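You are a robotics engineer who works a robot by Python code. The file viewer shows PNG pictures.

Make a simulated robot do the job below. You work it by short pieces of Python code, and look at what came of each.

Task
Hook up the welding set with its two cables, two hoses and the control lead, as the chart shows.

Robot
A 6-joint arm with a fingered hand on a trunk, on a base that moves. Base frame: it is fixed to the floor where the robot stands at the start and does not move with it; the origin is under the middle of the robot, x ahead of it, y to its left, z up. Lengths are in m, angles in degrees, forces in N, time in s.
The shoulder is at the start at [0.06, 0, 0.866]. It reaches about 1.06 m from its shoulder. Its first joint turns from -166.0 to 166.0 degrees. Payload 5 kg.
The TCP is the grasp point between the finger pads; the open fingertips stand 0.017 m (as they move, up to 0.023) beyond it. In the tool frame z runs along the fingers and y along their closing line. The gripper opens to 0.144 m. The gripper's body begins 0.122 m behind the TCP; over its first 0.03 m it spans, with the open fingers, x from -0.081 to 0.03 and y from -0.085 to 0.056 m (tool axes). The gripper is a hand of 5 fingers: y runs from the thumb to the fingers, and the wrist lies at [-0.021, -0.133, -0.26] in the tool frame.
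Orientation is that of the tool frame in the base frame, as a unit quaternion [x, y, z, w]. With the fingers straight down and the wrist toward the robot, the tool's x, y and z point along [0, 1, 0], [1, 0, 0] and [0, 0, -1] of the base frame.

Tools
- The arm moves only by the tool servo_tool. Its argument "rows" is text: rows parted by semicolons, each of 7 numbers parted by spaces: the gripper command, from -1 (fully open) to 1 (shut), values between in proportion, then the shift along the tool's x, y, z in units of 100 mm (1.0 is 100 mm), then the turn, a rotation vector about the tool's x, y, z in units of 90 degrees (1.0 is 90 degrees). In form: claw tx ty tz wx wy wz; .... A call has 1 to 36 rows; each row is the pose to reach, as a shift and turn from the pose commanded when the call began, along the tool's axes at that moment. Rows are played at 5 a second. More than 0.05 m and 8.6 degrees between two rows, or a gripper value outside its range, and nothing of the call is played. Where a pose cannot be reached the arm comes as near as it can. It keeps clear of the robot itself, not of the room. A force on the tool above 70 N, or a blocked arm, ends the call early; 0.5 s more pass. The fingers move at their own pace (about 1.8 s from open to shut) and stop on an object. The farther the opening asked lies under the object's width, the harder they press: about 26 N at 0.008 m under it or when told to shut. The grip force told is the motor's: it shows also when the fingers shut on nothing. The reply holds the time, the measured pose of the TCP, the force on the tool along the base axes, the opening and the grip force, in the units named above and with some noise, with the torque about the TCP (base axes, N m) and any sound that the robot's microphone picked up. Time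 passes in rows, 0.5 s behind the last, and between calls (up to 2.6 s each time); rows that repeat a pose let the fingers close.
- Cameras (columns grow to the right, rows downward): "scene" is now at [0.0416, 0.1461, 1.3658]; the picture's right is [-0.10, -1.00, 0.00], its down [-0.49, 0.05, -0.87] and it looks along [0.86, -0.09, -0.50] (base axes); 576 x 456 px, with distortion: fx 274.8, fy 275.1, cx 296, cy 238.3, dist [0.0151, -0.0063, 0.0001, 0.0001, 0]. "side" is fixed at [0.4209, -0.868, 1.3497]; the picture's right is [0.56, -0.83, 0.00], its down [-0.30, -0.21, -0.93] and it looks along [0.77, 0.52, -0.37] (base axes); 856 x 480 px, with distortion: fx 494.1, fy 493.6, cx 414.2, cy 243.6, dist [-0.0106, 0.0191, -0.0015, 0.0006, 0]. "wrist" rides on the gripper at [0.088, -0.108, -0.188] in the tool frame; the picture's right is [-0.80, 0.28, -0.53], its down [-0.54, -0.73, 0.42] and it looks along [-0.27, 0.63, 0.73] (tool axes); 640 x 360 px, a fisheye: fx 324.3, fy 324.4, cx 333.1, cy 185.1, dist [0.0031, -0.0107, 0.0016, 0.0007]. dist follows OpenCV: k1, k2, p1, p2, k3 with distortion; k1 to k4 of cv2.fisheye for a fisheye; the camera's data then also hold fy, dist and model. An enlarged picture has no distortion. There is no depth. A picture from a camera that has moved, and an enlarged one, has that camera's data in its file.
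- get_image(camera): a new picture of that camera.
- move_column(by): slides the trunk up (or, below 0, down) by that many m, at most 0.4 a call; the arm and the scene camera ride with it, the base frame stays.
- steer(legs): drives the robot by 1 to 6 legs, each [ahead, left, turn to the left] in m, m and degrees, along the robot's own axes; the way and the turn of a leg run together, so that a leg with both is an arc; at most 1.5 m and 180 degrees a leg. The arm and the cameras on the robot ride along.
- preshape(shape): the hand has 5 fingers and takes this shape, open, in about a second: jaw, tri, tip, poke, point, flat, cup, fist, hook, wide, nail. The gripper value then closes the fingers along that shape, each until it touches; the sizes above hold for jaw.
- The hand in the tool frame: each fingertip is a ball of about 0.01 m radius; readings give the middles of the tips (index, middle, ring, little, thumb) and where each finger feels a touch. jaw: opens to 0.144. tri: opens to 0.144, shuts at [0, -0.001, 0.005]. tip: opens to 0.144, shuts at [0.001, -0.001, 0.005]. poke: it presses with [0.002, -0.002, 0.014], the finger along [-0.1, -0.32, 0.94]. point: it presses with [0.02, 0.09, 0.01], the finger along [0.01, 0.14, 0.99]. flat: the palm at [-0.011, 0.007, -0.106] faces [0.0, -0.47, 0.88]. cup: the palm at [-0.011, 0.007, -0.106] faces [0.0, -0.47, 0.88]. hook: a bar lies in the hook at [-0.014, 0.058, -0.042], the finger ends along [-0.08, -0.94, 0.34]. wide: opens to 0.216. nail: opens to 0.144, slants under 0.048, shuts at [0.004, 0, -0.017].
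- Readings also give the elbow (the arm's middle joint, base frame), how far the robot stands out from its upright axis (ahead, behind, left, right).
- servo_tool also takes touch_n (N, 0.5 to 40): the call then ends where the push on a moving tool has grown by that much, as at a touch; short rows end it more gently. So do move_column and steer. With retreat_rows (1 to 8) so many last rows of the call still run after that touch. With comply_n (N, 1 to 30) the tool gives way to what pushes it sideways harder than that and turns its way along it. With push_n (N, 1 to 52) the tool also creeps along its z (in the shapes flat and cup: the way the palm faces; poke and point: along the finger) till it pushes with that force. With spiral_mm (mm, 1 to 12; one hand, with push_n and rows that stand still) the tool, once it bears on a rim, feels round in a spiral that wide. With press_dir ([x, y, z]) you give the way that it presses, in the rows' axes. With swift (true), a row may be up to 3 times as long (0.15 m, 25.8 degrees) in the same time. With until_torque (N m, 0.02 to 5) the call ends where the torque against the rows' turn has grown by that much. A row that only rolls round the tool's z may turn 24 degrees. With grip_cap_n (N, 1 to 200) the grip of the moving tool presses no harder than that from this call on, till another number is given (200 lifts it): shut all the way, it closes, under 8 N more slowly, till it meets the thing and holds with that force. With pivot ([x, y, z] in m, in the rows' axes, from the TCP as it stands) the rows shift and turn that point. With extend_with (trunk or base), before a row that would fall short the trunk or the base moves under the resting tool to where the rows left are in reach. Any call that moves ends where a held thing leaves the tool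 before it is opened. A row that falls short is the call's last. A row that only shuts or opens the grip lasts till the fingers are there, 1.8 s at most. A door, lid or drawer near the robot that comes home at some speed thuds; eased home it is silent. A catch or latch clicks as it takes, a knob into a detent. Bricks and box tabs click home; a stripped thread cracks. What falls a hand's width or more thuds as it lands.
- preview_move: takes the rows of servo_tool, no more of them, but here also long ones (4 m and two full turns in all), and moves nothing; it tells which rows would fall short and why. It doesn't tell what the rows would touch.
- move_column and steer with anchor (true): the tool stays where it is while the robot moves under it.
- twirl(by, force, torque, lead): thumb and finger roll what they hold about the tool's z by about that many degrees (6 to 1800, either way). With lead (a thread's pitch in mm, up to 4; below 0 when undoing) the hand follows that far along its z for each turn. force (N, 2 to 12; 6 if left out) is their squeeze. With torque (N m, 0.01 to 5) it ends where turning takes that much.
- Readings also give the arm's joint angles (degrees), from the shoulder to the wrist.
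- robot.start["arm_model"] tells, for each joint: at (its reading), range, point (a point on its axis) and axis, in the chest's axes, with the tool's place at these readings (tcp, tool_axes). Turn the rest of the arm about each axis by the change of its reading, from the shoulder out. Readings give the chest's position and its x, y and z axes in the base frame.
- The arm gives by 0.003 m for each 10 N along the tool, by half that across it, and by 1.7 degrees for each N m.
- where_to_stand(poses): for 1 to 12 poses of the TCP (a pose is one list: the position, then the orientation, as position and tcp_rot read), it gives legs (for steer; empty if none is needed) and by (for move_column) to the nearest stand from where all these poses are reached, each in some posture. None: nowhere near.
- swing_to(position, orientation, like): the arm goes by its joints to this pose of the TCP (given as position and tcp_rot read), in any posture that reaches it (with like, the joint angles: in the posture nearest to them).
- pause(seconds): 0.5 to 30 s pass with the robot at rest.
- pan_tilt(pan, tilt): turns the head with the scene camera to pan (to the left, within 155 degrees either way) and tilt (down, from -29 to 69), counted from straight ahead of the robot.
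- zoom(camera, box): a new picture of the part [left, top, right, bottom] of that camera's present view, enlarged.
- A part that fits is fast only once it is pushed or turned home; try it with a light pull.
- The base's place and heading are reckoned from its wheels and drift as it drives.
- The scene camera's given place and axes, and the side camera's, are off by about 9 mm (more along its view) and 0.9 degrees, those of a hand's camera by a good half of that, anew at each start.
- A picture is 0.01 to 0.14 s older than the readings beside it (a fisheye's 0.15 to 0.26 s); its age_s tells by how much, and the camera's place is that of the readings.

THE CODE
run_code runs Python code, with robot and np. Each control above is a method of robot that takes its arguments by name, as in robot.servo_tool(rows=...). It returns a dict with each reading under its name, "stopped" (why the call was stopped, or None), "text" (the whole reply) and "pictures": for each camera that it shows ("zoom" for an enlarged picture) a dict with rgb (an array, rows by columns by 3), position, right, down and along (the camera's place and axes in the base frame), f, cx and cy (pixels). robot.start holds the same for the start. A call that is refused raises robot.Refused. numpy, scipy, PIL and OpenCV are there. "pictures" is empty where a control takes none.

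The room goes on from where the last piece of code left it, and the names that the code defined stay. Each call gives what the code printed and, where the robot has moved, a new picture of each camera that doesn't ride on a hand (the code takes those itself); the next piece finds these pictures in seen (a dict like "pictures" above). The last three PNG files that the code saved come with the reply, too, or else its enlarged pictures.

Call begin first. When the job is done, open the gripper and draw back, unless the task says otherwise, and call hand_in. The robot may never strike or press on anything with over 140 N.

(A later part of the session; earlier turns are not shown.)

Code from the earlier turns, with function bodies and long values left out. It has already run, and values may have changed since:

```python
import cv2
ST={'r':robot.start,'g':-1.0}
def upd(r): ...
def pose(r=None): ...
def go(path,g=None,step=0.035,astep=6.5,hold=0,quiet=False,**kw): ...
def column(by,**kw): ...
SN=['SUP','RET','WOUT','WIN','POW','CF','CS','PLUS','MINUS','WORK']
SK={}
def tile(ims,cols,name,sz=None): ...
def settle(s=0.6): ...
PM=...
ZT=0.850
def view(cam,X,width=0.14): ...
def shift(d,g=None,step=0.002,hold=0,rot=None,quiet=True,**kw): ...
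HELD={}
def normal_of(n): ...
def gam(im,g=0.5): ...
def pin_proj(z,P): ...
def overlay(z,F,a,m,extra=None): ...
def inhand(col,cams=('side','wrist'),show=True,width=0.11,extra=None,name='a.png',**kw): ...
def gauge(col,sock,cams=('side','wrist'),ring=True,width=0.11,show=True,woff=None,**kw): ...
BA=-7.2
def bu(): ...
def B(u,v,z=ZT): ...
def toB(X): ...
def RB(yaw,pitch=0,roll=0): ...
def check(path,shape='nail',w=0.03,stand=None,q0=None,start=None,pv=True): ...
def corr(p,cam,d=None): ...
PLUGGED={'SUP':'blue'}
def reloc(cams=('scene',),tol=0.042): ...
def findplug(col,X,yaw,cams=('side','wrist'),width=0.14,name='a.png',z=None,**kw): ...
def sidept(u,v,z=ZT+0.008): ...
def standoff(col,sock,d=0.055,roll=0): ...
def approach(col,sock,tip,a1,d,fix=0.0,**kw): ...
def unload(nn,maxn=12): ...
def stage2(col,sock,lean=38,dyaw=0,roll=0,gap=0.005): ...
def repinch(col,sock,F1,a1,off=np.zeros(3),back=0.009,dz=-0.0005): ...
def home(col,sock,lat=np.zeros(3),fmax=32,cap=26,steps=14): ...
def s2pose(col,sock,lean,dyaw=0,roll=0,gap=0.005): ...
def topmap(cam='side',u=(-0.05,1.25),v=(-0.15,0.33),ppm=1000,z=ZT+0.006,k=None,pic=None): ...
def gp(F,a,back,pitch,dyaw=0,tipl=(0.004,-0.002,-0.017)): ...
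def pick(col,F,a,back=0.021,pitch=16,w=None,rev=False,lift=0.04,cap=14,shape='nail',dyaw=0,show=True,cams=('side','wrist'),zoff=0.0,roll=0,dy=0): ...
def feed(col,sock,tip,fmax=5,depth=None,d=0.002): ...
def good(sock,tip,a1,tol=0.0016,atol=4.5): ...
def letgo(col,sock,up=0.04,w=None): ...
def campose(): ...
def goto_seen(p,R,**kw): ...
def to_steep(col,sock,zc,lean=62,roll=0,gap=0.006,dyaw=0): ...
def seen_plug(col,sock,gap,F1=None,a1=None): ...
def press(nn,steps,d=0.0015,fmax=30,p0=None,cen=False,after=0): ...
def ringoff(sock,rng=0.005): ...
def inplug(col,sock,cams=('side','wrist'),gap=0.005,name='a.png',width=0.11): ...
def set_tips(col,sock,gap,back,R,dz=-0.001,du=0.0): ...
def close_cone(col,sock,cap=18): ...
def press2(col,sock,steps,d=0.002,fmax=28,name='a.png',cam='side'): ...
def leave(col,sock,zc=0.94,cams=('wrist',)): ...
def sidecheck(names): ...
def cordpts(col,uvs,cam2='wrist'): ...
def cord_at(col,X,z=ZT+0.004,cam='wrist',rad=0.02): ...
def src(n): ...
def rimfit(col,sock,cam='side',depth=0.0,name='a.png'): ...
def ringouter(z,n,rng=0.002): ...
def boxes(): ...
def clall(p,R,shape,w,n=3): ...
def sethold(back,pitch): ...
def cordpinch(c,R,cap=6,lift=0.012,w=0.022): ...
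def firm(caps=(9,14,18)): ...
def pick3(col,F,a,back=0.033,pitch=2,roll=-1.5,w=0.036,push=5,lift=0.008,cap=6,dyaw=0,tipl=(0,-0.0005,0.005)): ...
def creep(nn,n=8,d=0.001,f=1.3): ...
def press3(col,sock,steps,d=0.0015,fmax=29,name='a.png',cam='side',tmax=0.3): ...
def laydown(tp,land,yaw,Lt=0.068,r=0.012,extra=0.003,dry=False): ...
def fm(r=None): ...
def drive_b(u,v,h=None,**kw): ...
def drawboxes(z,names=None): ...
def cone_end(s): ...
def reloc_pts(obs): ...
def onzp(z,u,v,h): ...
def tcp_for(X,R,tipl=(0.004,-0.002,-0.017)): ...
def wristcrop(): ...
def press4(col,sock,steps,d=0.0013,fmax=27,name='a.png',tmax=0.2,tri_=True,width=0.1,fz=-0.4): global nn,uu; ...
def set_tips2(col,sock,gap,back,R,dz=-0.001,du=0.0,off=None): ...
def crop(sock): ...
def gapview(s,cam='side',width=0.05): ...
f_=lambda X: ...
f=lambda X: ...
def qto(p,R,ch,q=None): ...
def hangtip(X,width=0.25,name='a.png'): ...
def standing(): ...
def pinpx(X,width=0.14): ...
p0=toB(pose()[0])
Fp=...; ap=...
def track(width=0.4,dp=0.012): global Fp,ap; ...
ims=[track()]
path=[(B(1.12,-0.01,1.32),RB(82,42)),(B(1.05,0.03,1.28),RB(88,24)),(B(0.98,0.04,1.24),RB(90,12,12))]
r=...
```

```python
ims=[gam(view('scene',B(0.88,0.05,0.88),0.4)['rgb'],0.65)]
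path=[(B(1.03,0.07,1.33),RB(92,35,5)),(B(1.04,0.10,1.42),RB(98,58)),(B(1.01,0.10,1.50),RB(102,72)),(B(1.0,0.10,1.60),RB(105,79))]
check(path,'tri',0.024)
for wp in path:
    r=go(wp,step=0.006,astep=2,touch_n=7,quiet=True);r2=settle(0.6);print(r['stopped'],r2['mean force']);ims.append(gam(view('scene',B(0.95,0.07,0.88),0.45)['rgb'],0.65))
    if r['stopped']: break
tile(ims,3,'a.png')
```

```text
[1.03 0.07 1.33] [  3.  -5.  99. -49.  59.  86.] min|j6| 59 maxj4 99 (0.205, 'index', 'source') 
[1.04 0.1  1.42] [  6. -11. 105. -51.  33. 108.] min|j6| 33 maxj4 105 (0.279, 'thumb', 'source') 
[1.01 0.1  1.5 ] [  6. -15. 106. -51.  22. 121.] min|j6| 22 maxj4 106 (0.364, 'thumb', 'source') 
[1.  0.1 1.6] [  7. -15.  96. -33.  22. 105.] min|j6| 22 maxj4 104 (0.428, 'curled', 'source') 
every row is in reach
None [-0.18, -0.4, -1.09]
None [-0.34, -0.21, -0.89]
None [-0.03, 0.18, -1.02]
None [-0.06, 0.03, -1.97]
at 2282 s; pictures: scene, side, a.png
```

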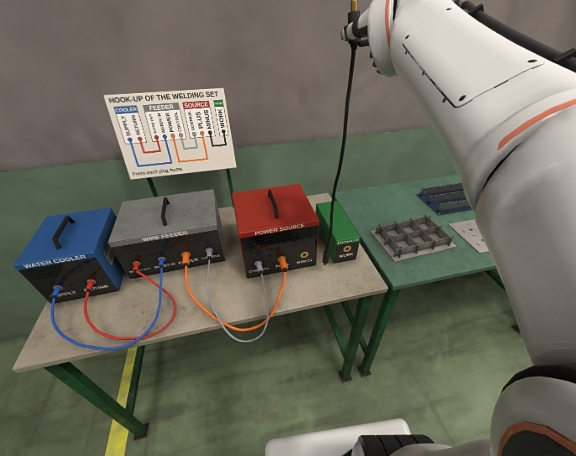

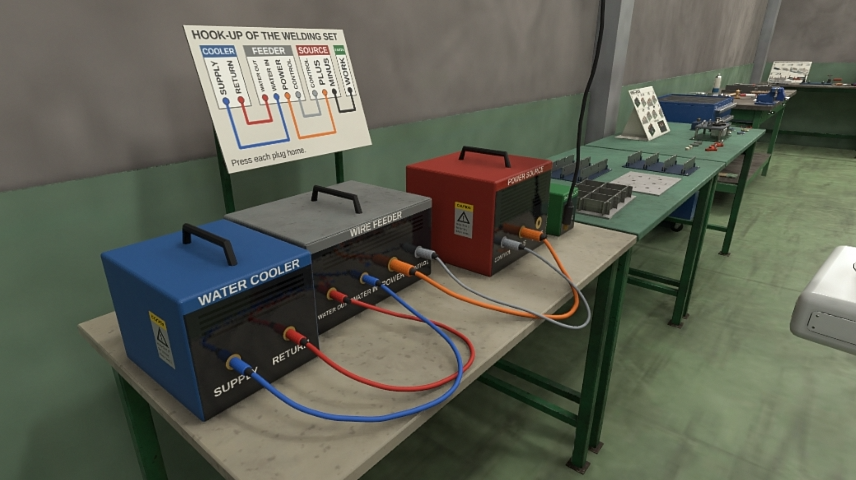

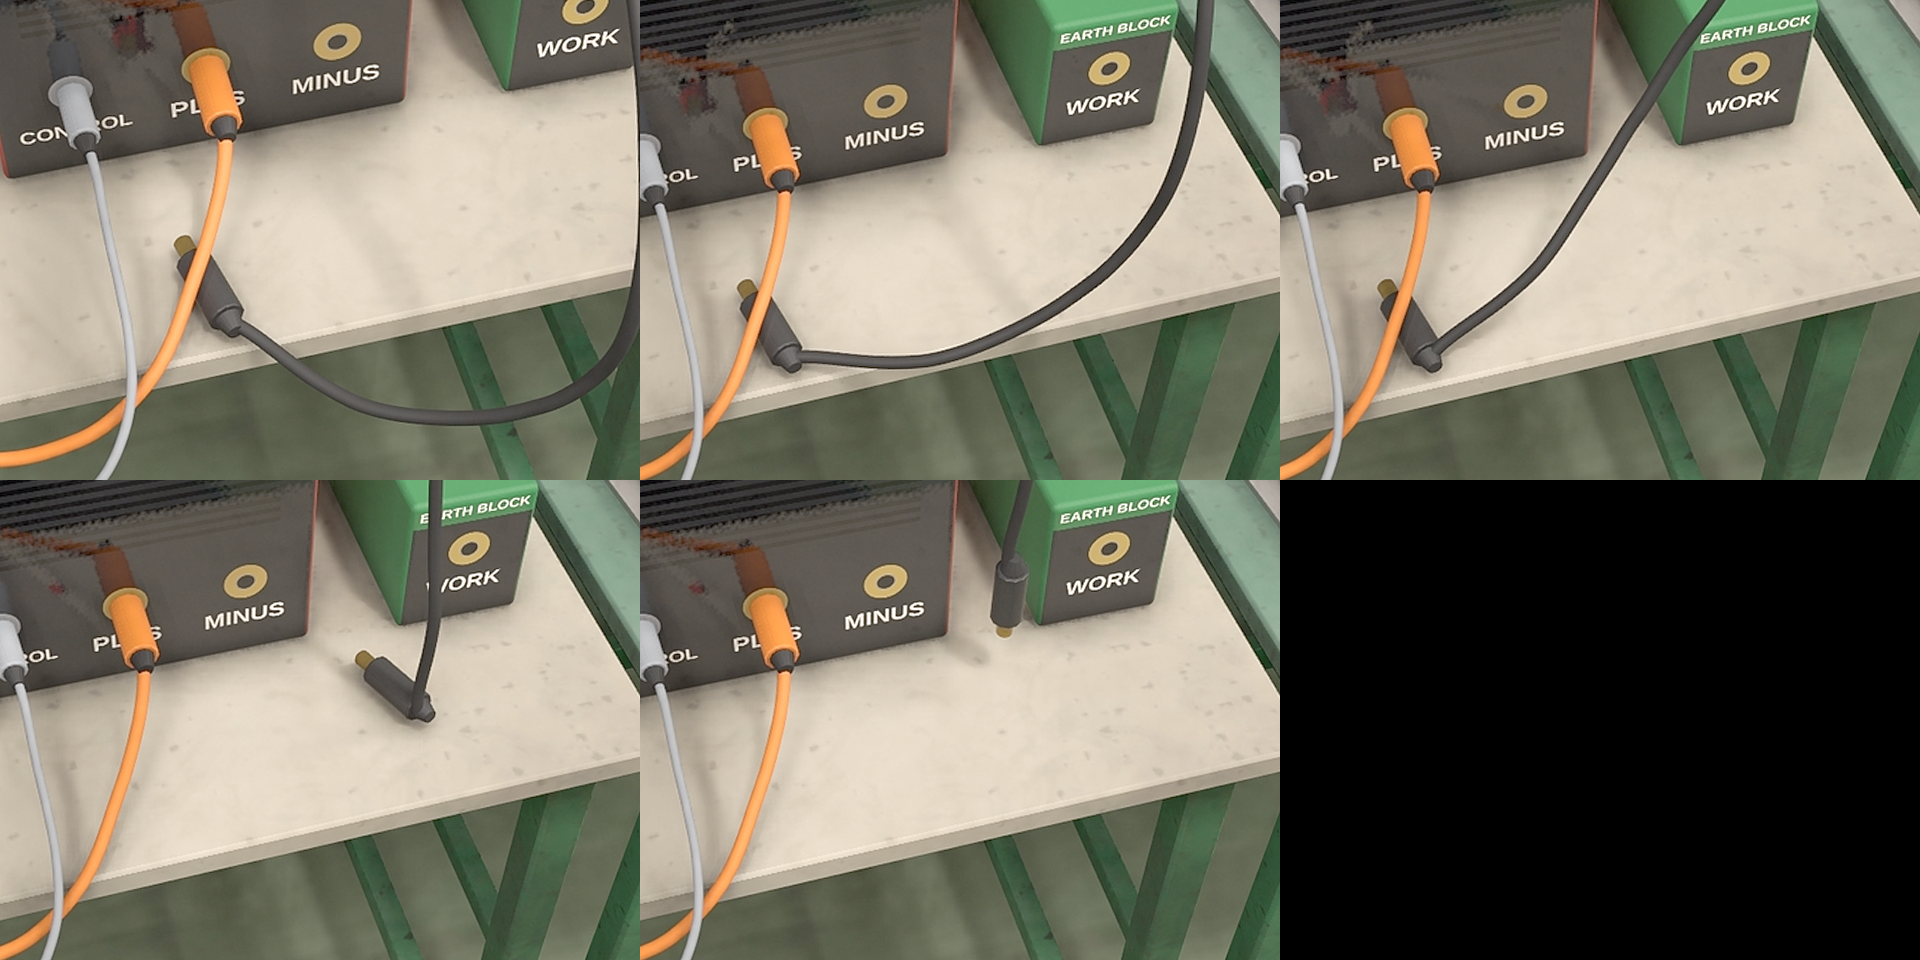

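```python
Rl=RB(105,79)
r=go([(B(1.017,0.13,1.60),Rl),(B(1.017,0.24,1.58),Rl)],step=0.005,astep=1.5,touch_n=7,quiet=True);print(r['stopped']);settle(3)
go([(B(1.017,0.24,1.562),Rl)],step=0.003,quiet=True);f0=settle(3)['mean force'][2];print('free',f0)
XS=B(1.02,0.20,0.88);ims=[gam(view('scene',XS,0.2)['rgb'],0.6)]
for zz_ in np.arange(1.556,1.540,-0.0015):
    go([(B(1.017,0.24,zz_),Rl)],step=0.003,quiet=True);f=settle(2)['mean force'][2];print(round(zz_,4),pose()[0][2].round(4),f)
    if f-f0>0.55: break
z0=view('scene',XS,0.2);g0=cv2.cvtColor(np.asarray(z0['rgb']),cv2.COLOR_RGB2GRAY).astype(float);ims.append(gam(z0['rgb'],0.6))
ut=pin_proj(z0,B(1.012,0.237,0.905)).astype(int)
for v_ in (0.21,0.20,0.19,0.18,0.17,0.16):
    go([(B(1.017+(0.24-v_)*0.08,v_,zz_-0.0005),Rl)],step=0.003,quiet=True);r=settle(0.8)
    z=view('scene',XS,0.2);g=cv2.cvtColor(np.asarray(z['rgb']),cv2.COLOR_RGB2GRAY).astype(float)
    d=np.abs(g-g0)[ut[1]-25:ut[1]+45,ut[0]-55:ut[0]+55].mean();print(v_,pose()[0][2].round(4),r['mean force'],d);ims.append(gam(z['rgb'],0.6))
    if d>5: break
tile(ims[:2]+ims[-2:],2,'a.png')
```

```text
None
free -2.08
1.556 1.5559 -2.08
1.5545 1.5544 -1.1
0.21 1.5544 [-0.21, -0.12, -1.27] 0.9812987012987013
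0.2 1.5545 [0.05, -0.08, -1.78] 1.1757142857142857
0.19 1.5551 [-0.24, -0.24, -2.25] 10.276363636363635
at 2313 s; pictures: scene, side, a.png
```

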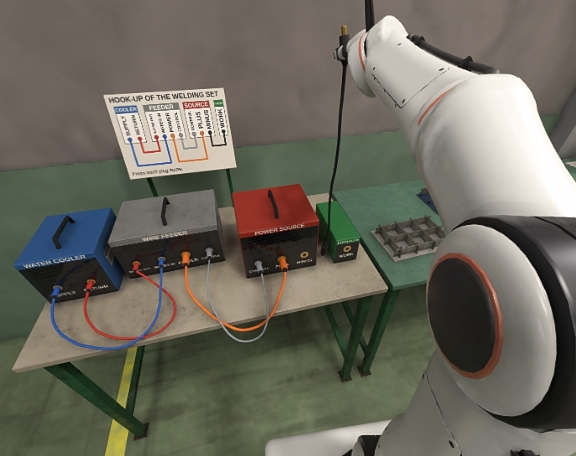

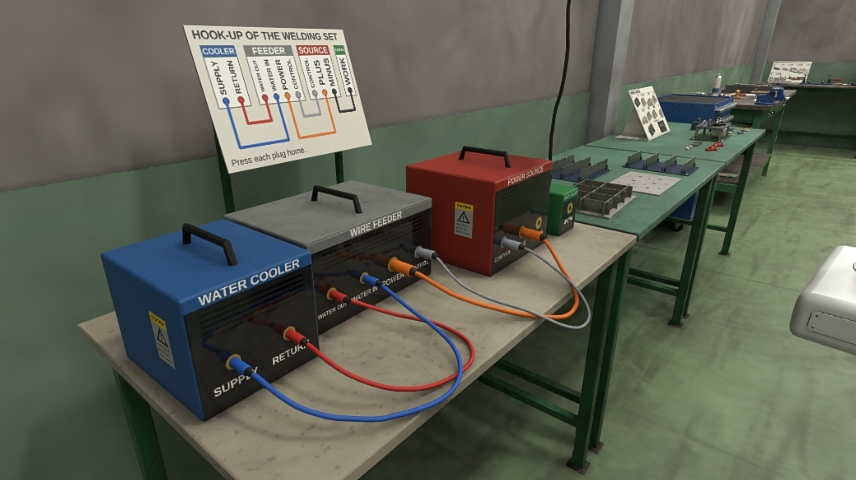

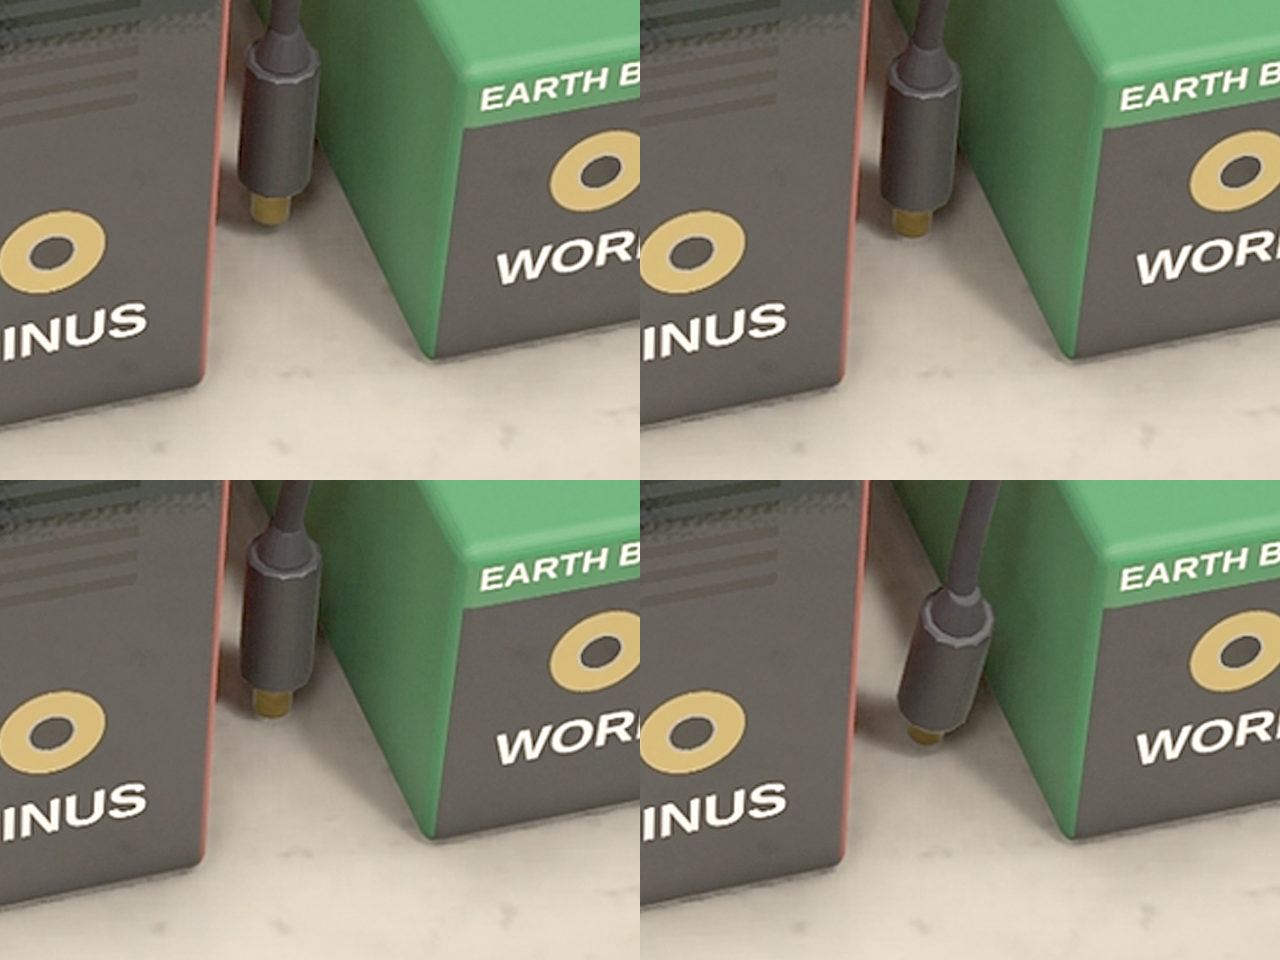

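```python
ims=[]
for wps in ([(B(1.022,0.178,1.548),Rl),(B(1.024,0.163,1.530),Rl),(B(1.025,0.152,1.509),Rl),(B(1.025,0.147,1.487),RB(102,77))],[(B(1.0,0.10,1.44),RB(95,62))],[(B(0.97,0.07,1.36),RB(90,42))],[(B(0.945,0.05,1.29),RB(88,25,5)),(B(0.93,0.045,1.24),RB(88,14,12))]):
    r=go(wps,step=0.005,astep=1.5,touch_n=7,quiet=True);r2=settle(0.6);print(r['stopped'],r2['mean force'])
    ims.append(gam(view('scene',B(1.0,0.1,0.9),0.4)['rgb'],0.65))
    if r['stopped']: break
tile(ims,2,'a.png')
```

```text
None [-0.17, -0.12, -0.91]
None [0.0, 0.25, -0.87]
None [0.01, -0.04, -1.12]
None [-0.23, -0.05, -0.75]
at 2335 s; pictures: scene, side, a.png
```

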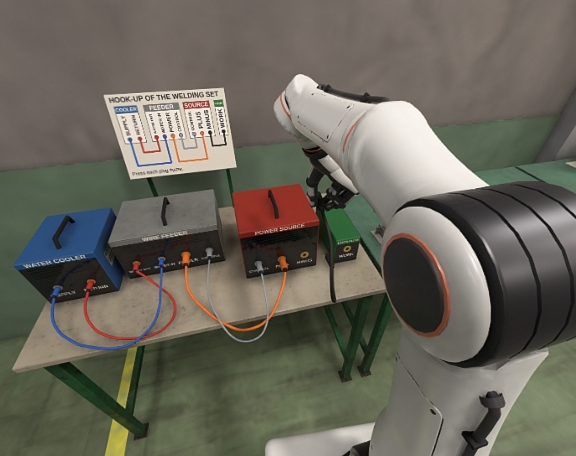

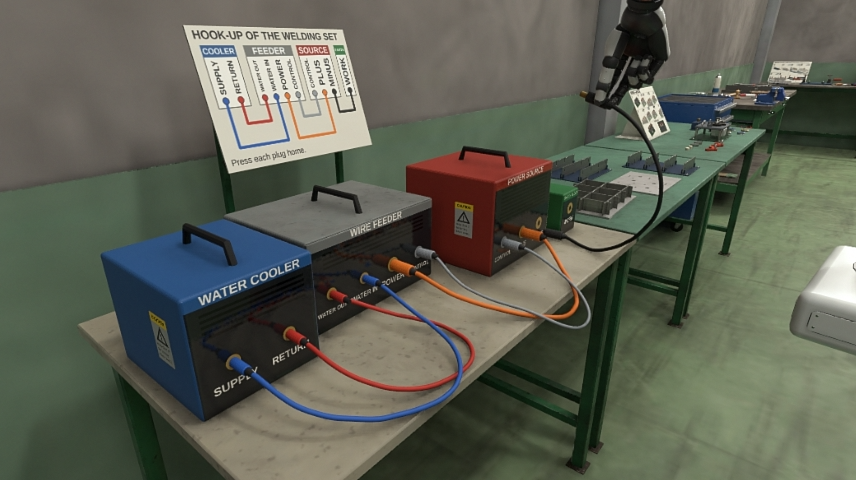

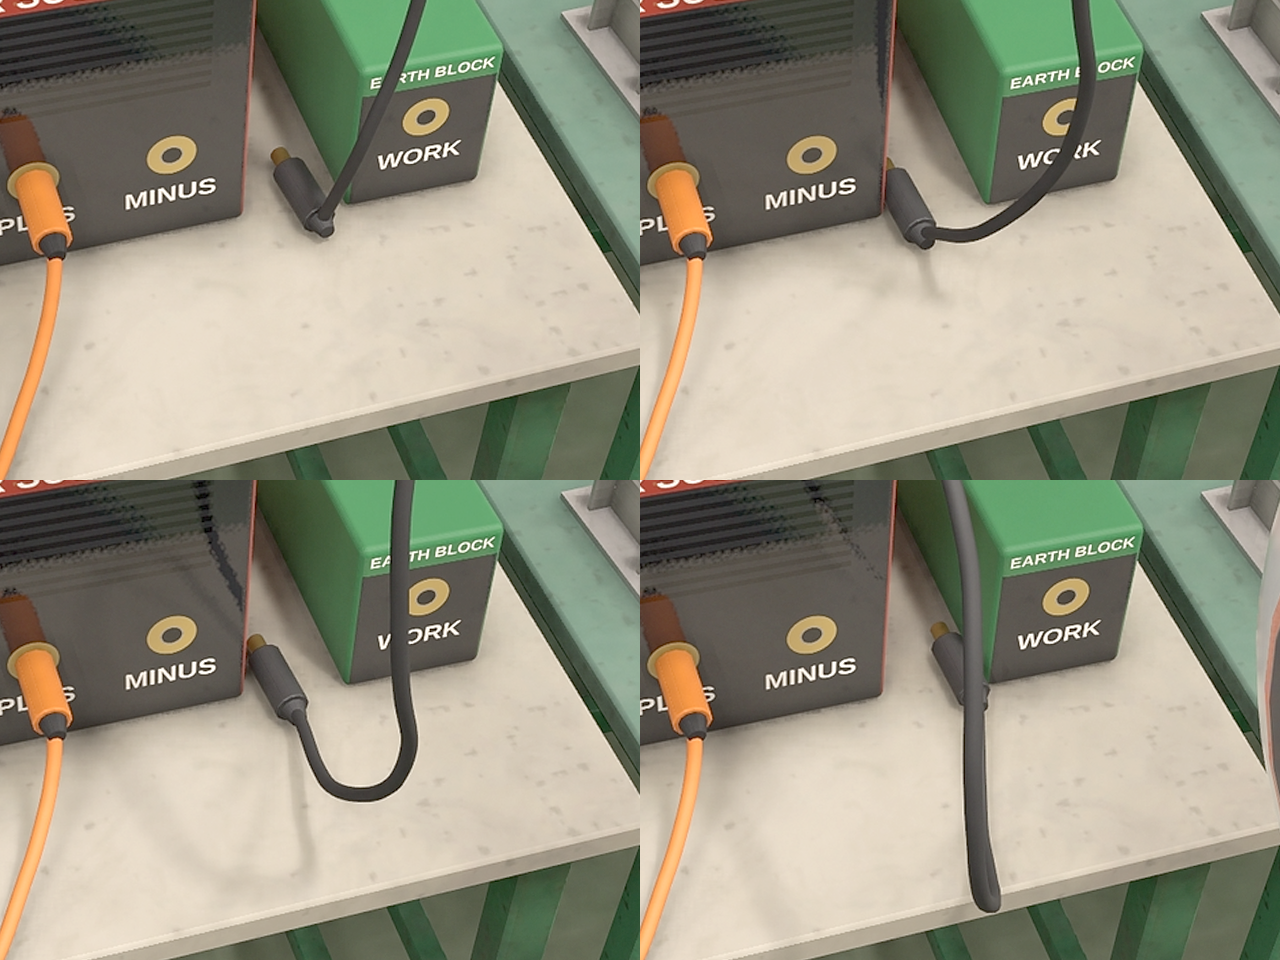

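```python
col,sock='black','MINUS';nn=normal_of(sock);uu=np.cross(nn,[0,0,1.])
go((B(0.895,0.045,1.24),RB(88,12,16)),step=0.006,astep=1.5,touch_n=7,quiet=True);settle()
p,R=pose();print(clall(p-[0,0,0.237],R,'tri',0.024))
ims=[]
for k in range(2):
    r=column(-0.118,touch_n=7);settle();ST['cmd']=pose();ims.append(gam(view('scene',B(1.0,0.05,0.9),0.45)['rgb'],0.65))
    if r['stopped']: break
print(toB(pose()[0]))
so=standoff(col,sock,0.05,20)
check([(so[0]-nn*0.02+[0,0,0.02],so[1]),so],'tri',0.024)
ims.append(gam(view('side',B(1.0,0.0,0.9),0.5)['rgb'],0.65))
tile(ims,2,'a.png')
```

```text
[(81, 'thumb', 'cord PLUS'), (96, 'thumb', 'plug PLUS'), (102, 'index', 'source')]
[1.4948, -1.1434, 1.0613] None
[1.4933, -1.1432, 0.942] None
[0.8957 0.0465 1.004 ]
[0.926 0.053 0.949] [ -3.  17.  82. -46.  96.  65.] min|j6| 91 maxj4 88 (0.061, 'thumb', 'cord PLUS') 
[0.926 0.073 0.929] [ -3.  21.  80. -46.  94.  66.] min|j6| 94 maxj4 80 (0.048, 'camera', 'source') 
every row is in reach
at 2356 s; pictures: scene, side, a.png
```

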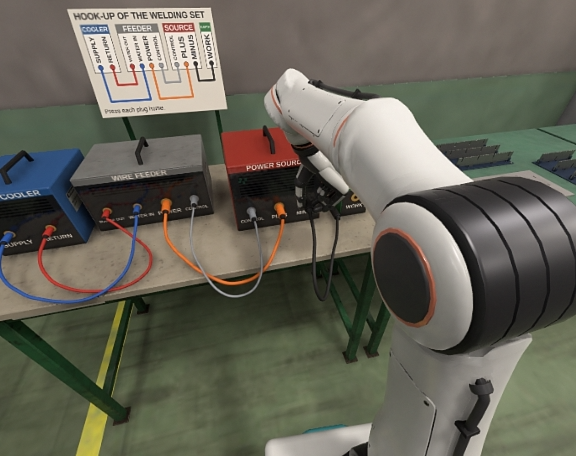

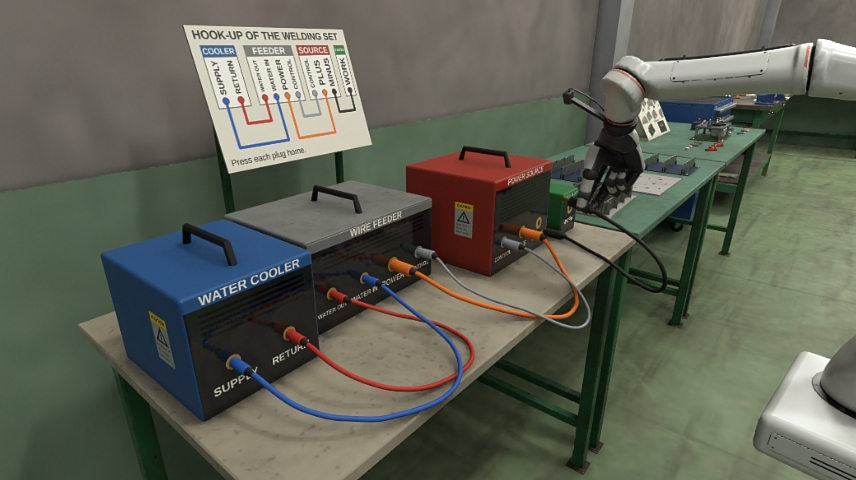

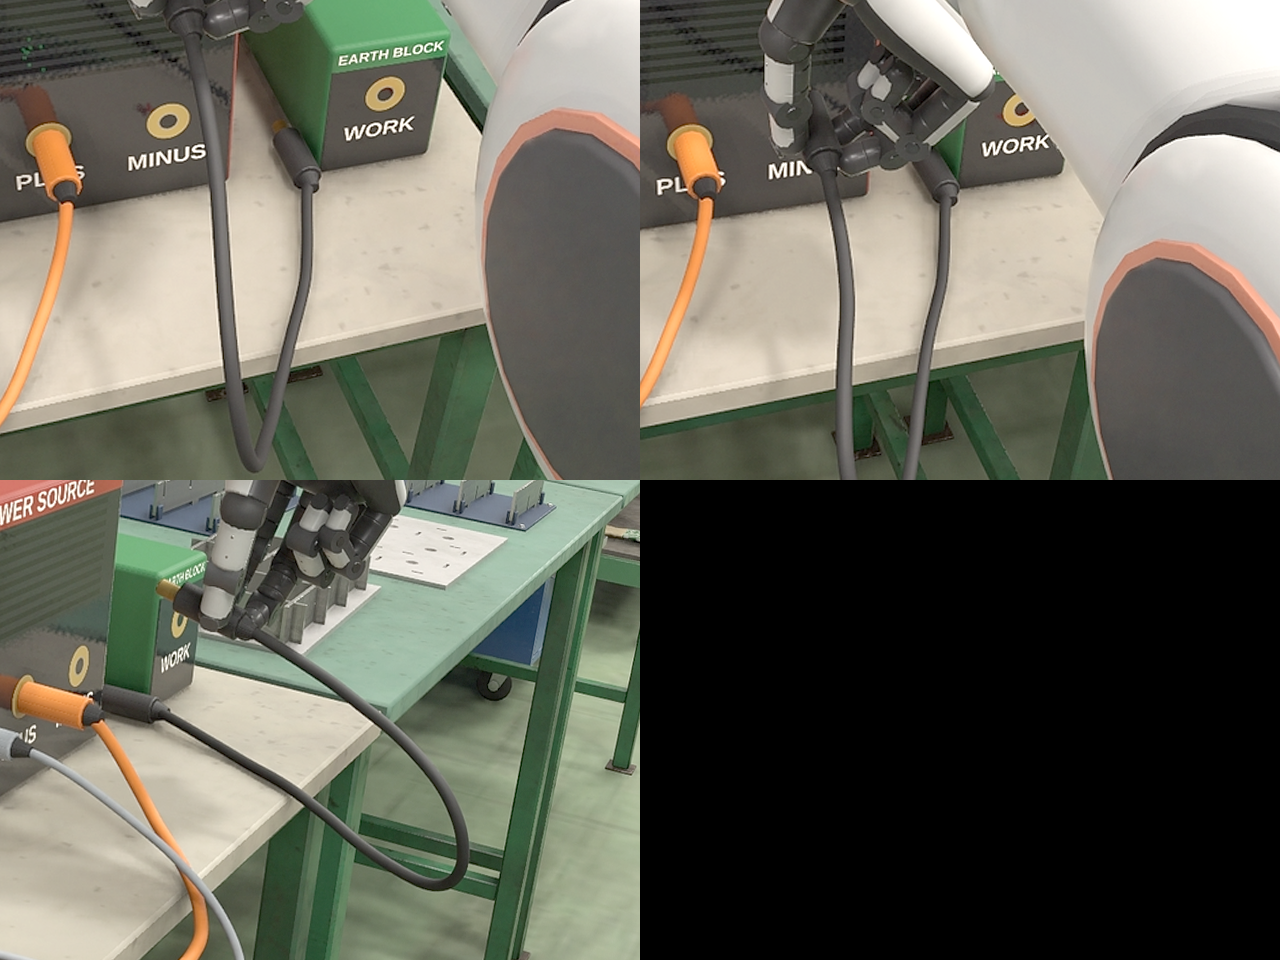

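```python
inhand('black',show=False)
so=standoff(col,sock,0.05,20)
r=go([(so[0]-nn*0.02+[0,0,0.02],so[1]),so],step=0.006,astep=2,touch_n=6,quiet=True);print(r['stopped'],r['grasp_force'],r.get('touch'));settle(1)
tip,a1=gauge(col,sock,width=0.13)
```

```text
in hand [0.0323 0.0008 0.0064] [ 0.9994 -0.0303 -0.0144] world [ 1.5879 -0.4864  1.0043] yaw 85.2 pitch 12.9 (array([0.13, 0.47]), array([-0. , -0.6]))
None 22.0 [[0.012, 0.0097, 0.0047], [-0.0131, 0.0109, 0.0048], None, None, [0.002, -0.0128, 0.0037]]
Traceback (most recent call last):
  File "code261", line 4, in <module>
    tip,a1=gauge(col,sock,width=0.13)
           ~~~~~^^^^^^^^^^^^^^^^^^^^^
  File "code35", line 6, in gauge
    zr=view('wrist',SK[sock],0.08);off,sc=ringfit(zr,sock);print('ring',(off*1000).round(1),sc);ims=[ringshow(zr)]
                                          ~~~~~~~^^^^^^^^^
  File "code33", line 10, in ringfit
    for r,sg in((RR[n],1),(RR[n]-0.0068,-1)):
                 ~~^^^
TypeError: Single rotation is not subscriptable.
at 2361 s; pictures: scene, side, 3453_zoom.png, 3455_zoom.png, 3459_zoom.png
```

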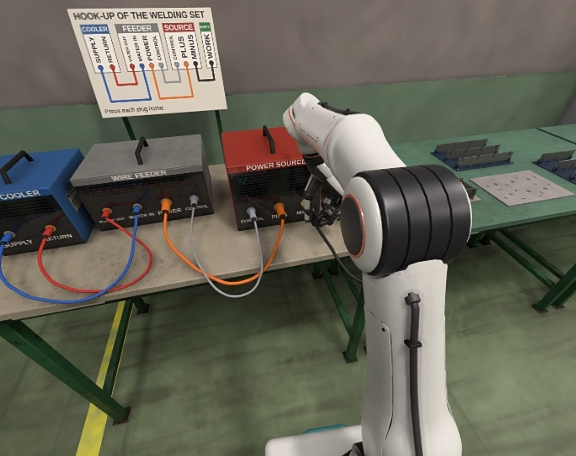

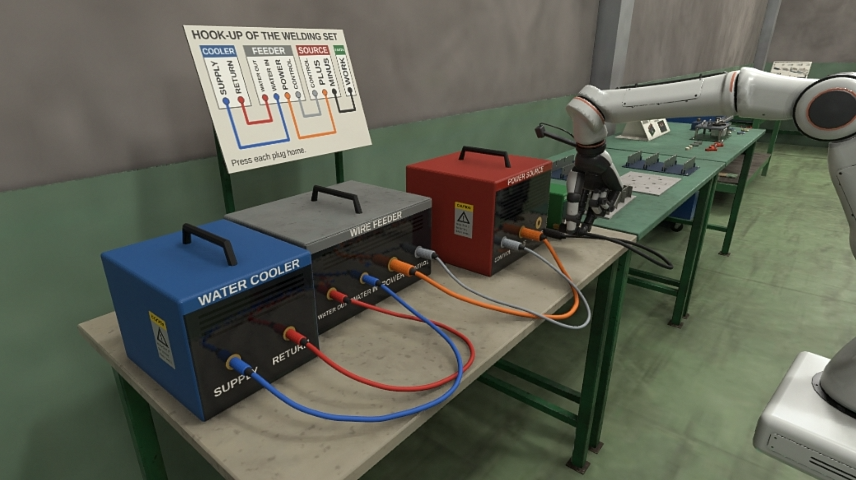

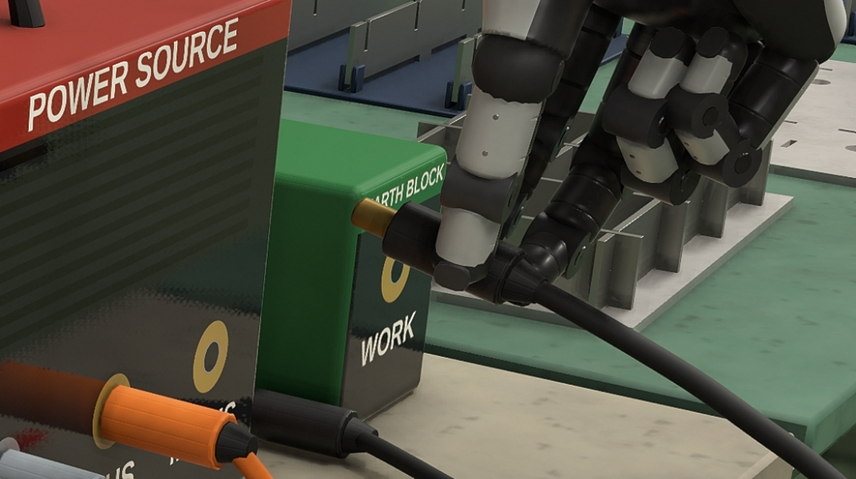

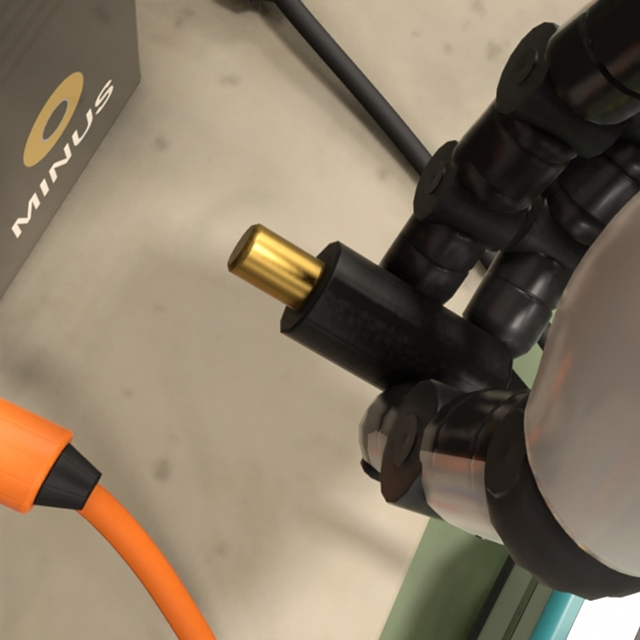

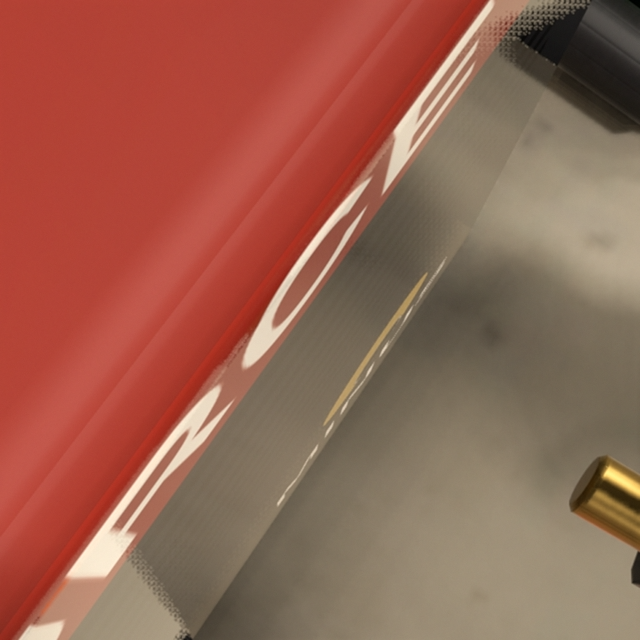

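```python
import linecache,re
hits=[]
for k in list(linecache.cache):
    if k.startswith('code'):
        for i,l in enumerate(linecache.getlines(k)):
            if re.search(r'(^|[;\s])RR\s*(=|\[[^\]]*\]\s*=[^=]|\.update)',l): hits.append((k,i,l.strip()[:300]))
for h_ in hits: print(h_)
# which globals do the helpers use, and what are they now
import types,builtins
used={}
def names(co):
    s=set()
    import dis
    for ins in dis.get_instructions(co):
        if ins.opname=='LOAD_GLOBAL': s.add(ins.argval)
    for c_ in co.co_consts:
        if isinstance(c_,types.CodeType): s|=names(c_)
    return s
for k_,v_ in list(globals().items()):
    if isinstance(v_,types.FunctionType) and v_.__code__.co_filename.startswith('code'):
        for n_ in names(v_.__code__):
            if not hasattr(builtins,n_): used.setdefault(n_,[]).append(k_)
print({n_:(type(globals().get(n_)).__name__,u_[:2]) for n_,u_ in used.items() if not isinstance(globals().get(n_),(types.FunctionType,types.ModuleType))})
```

```text
('code33', 1, 'RR={n:0.0115 for n in SN};RR.update(POW=0.0155,PLUS=0.0155,MINUS=0.0155,WORK=0.0155,CF=0.0135,CS=0.0135)')
('code157', 0, "RR.update({s_:0.0163 for s_ in ('POW','PLUS','MINUS','WORK')})")
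('code193', 0, "RR['CS']=RR['CF']=0.014")
{'robot': ('Robot', ['img', 'grip']), 'ST': ('dict', ['upd', 'pose']), 'Rot': ('type', ['pose', 'fk']), 'JI': ('list', ['fk', 'ik']), 'AM': ('dict', ['fk']), 'Q0': ('ndarray', ['fk']), 'PT': ('ndarray', ['fk']), 'AX': ('ndarray', ['fk']), 'RNG': ('ndarray', ['ik']), 'SIZE': ('dict', ['zoomat', 'observe']), 'SIDE_T': ('list', ['corr', 'apply_frame']), 'SK': ('dict', ['observe', 'bundle']), 'OBS': ('list', ['observe']), 'SN': ('list', ['bundle', 'reloc']), 'CAL': ('dict', ['bundle', '_corr0']), 'nn': ('ndarray', ['crop', 'fm']), 'ZT': ('float', ['grasp_pose', 'findplug']), 'PM': ('dict', ['inhand', 'gauge']), 'KIND': ('dict', ['inhand', 'gauge']), 'HELD': ('dict', ['inhand', 'tool_for']), 'RR': ('Rotation', ['ringfit', 'ringouter']), 'BA': ('float64', ['bu', 'RB']), 'BO': ('ndarray', ['B', 'toB']), 'PLUGGED': ('dict', ['boxes', 'reloc']), 'LM': ('dict', ['apply_frame']), 'HEp': ('ndarray', ['campose']), 'HER': ('Rotation', ['campose']), 'uu': ('ndarray', ['fm', 'press4']), 'WB': ('list', ['wristcrop']), 'q0': ('ndarray', ['qto']), 'Fp': ('ndarray', ['track']), 'ap': ('ndarray', ['track'])}
at 2361 s; pictures: none, as the robot has not moved
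```

```python
RR={n:0.0115 for n in SN};RR.update({s_:0.0163 for s_ in ('POW','PLUS','MINUS','WORK')});RR['CS']=RR['CF']=0.014
shift(-nn*0.018,step=0.005);settle(1)
tip,a1=gauge(col,sock,width=0.15)
print(sidecheck() if False else '')
```

```text
ring [-0.3 -5.1 -0.6] 0.27
tip-socket (right,in,up) mm [ -1.  -61.8   3.1] yaw err 0.4 pitch 1.6 hand [0.0323 0.0003 0.0068] [ 0.9984 -0.0455 -0.0345] (array([0.3 , 0.44]), array([-1.6, -0.3]))
at 2363 s; pictures: scene, side, a.png
```

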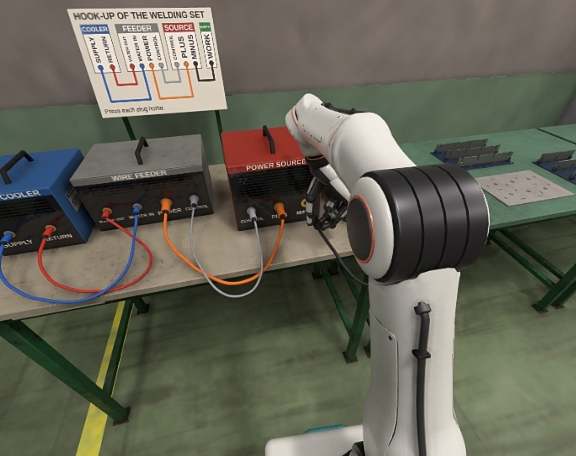

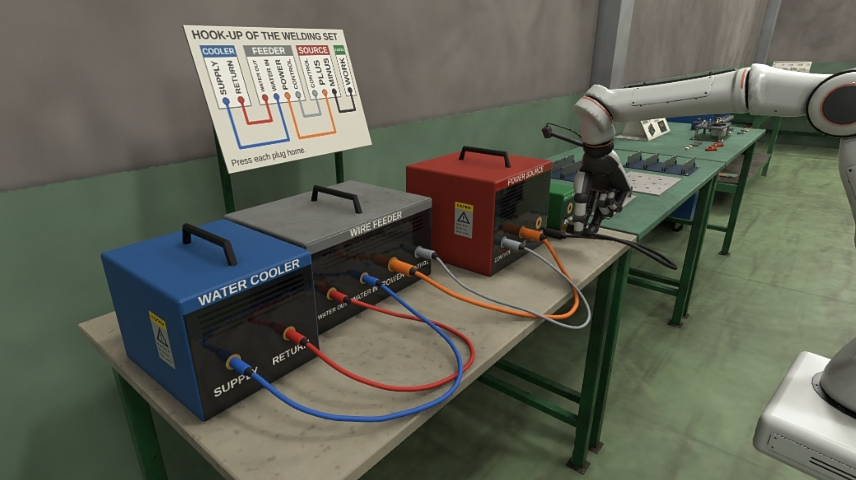

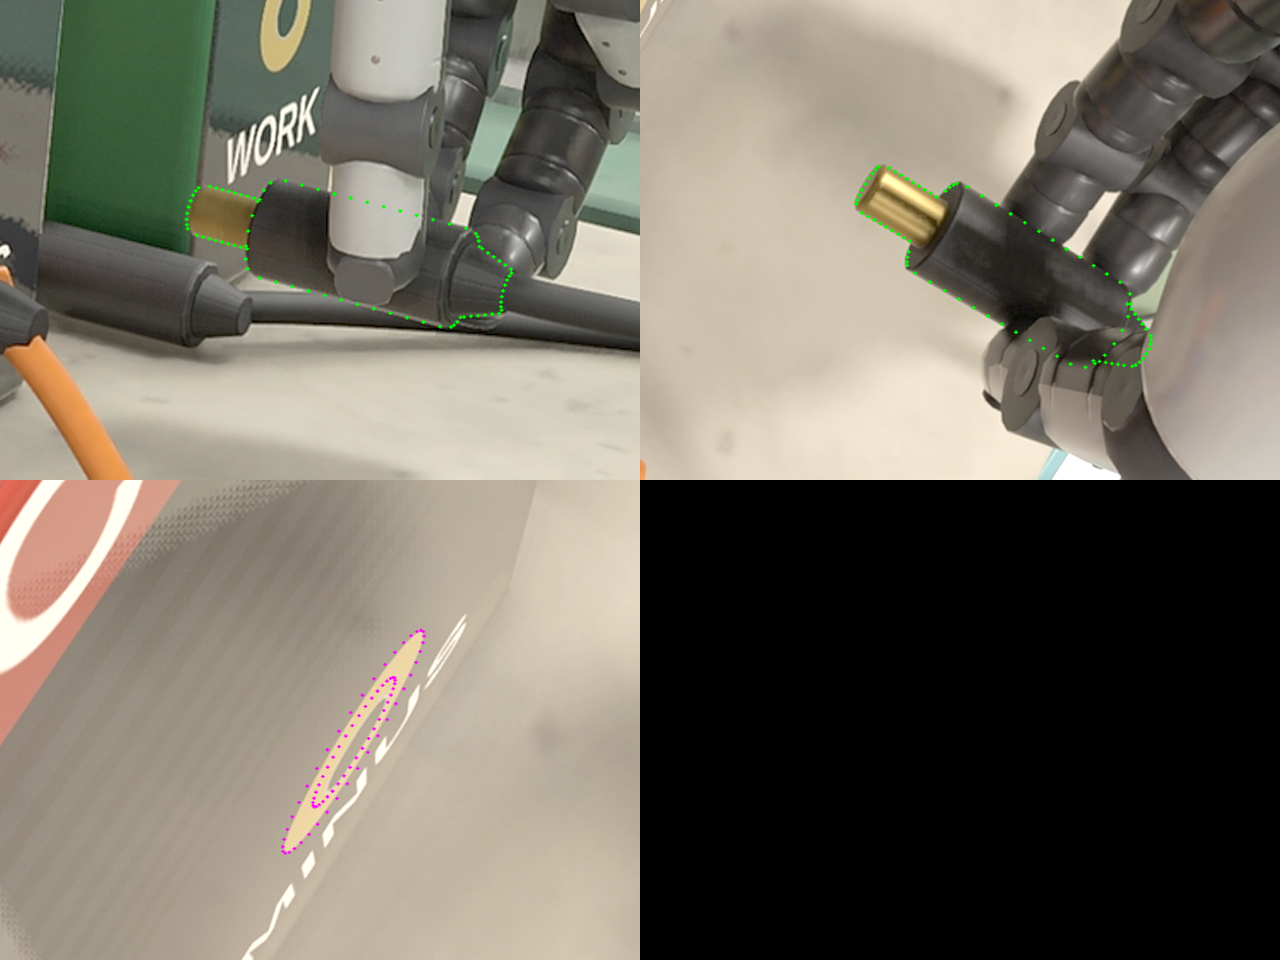

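```python
p,R=pose();print(clall(p+SK[sock]+HELD['off']*0+nn*0.013-tip-HELD['off'],R,'tri',0.024,n=4))
r=shift(SK[sock]-nn*0.006-tip,step=0.004,touch_n=5);print(r['stopped']);settle(1)
ims=[gam(view('side',SK[sock]-nn*0.008,0.06)['rgb'],0.6)]
x,f_=creep(nn,9)
ims+=[gam(view('side',SK[sock]-nn*0.008,0.06)['rgb'],0.6)]
tile(ims,2,'b.png');print(fm())
rimfit(col,sock)
```

```text
[(3, 'thumb base', 'source'), (25, 'camera', 'source handle'), (46, 'thumb', 'plug PLUS'), (48, 'index', 'earth')]
None
crept 9.0 mm, force 0.7
[-0.0549 -0.7248 -0.4   ]
ring [0.  0.  0.1] 0.43 pin right 0.1 up -0.8 score 0.91
at 2376 s; pictures: scene, side, b.png, a.png
```

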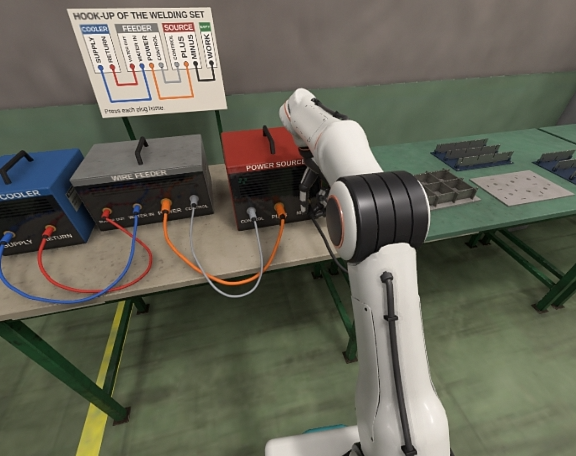

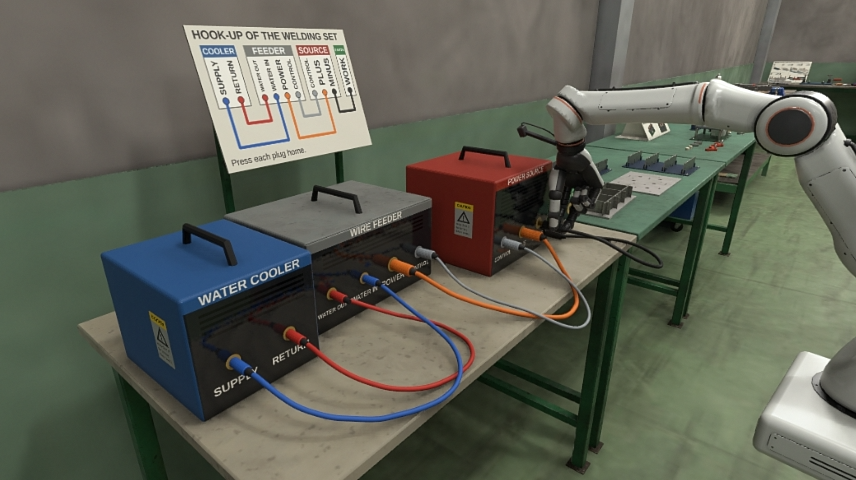

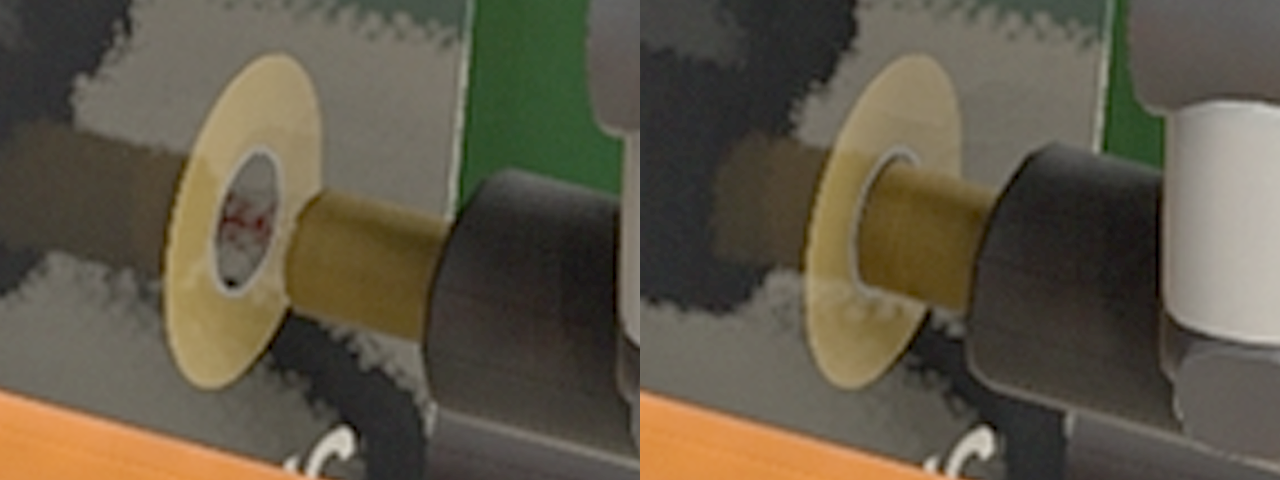

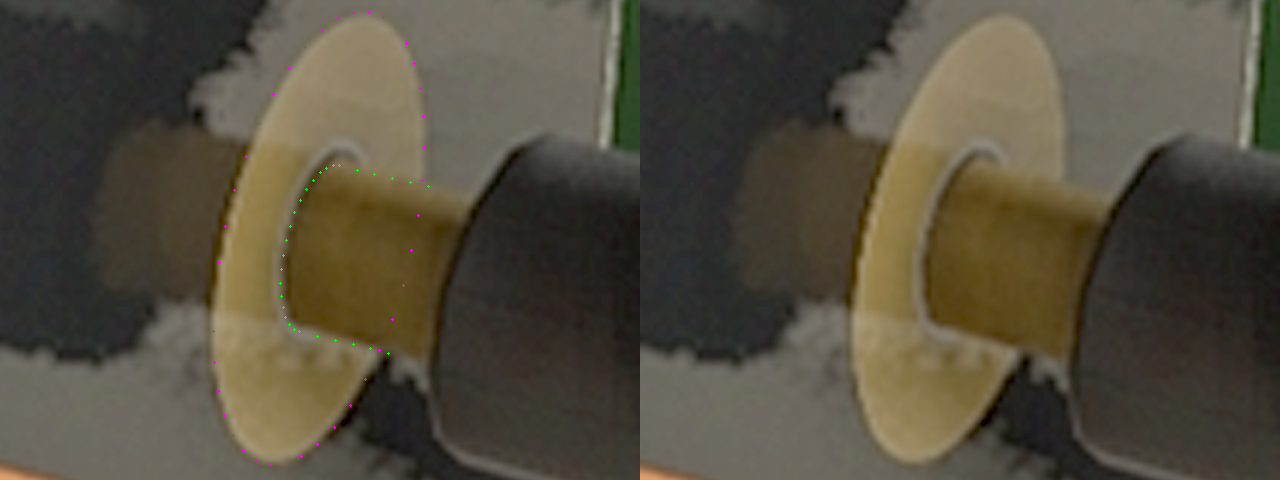

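```python
pc=pose()[0].copy()
press(nn,9,d=0.002,fmax=11.5,cen=True,p0=pc);print(ST['r'].get('touch'))
PLUGGED[sock]=col;gv=gapview(sock);PLUGGED.pop(sock)
tile([gv,gam(view('side',SK[sock]-nn*0.015+[0,0,0.07],0.24)['rgb'],0.6)],2,'a.png')
```

```text
-0:(0 -1.1 -0) 2:(0 -2.9 0) 4:(0 -6.0 -0) 6:(-0 -5.4 0) 7:(0 -4.9 1) 9:(-0 -8.4 0) 9:(-0 -10.7 0) 11:(1 -14.5 1) T [-0.03, -0.01, 0.01] tips [ 13  17   6  -1 -20   4]
[[0.0115, 0.0099, 0.0044], [-0.013, 0.0109, 0.0051], None, None, [-0.0005, -0.0128, 0.0039]]
at 2385 s; pictures: scene, side, a.png
```

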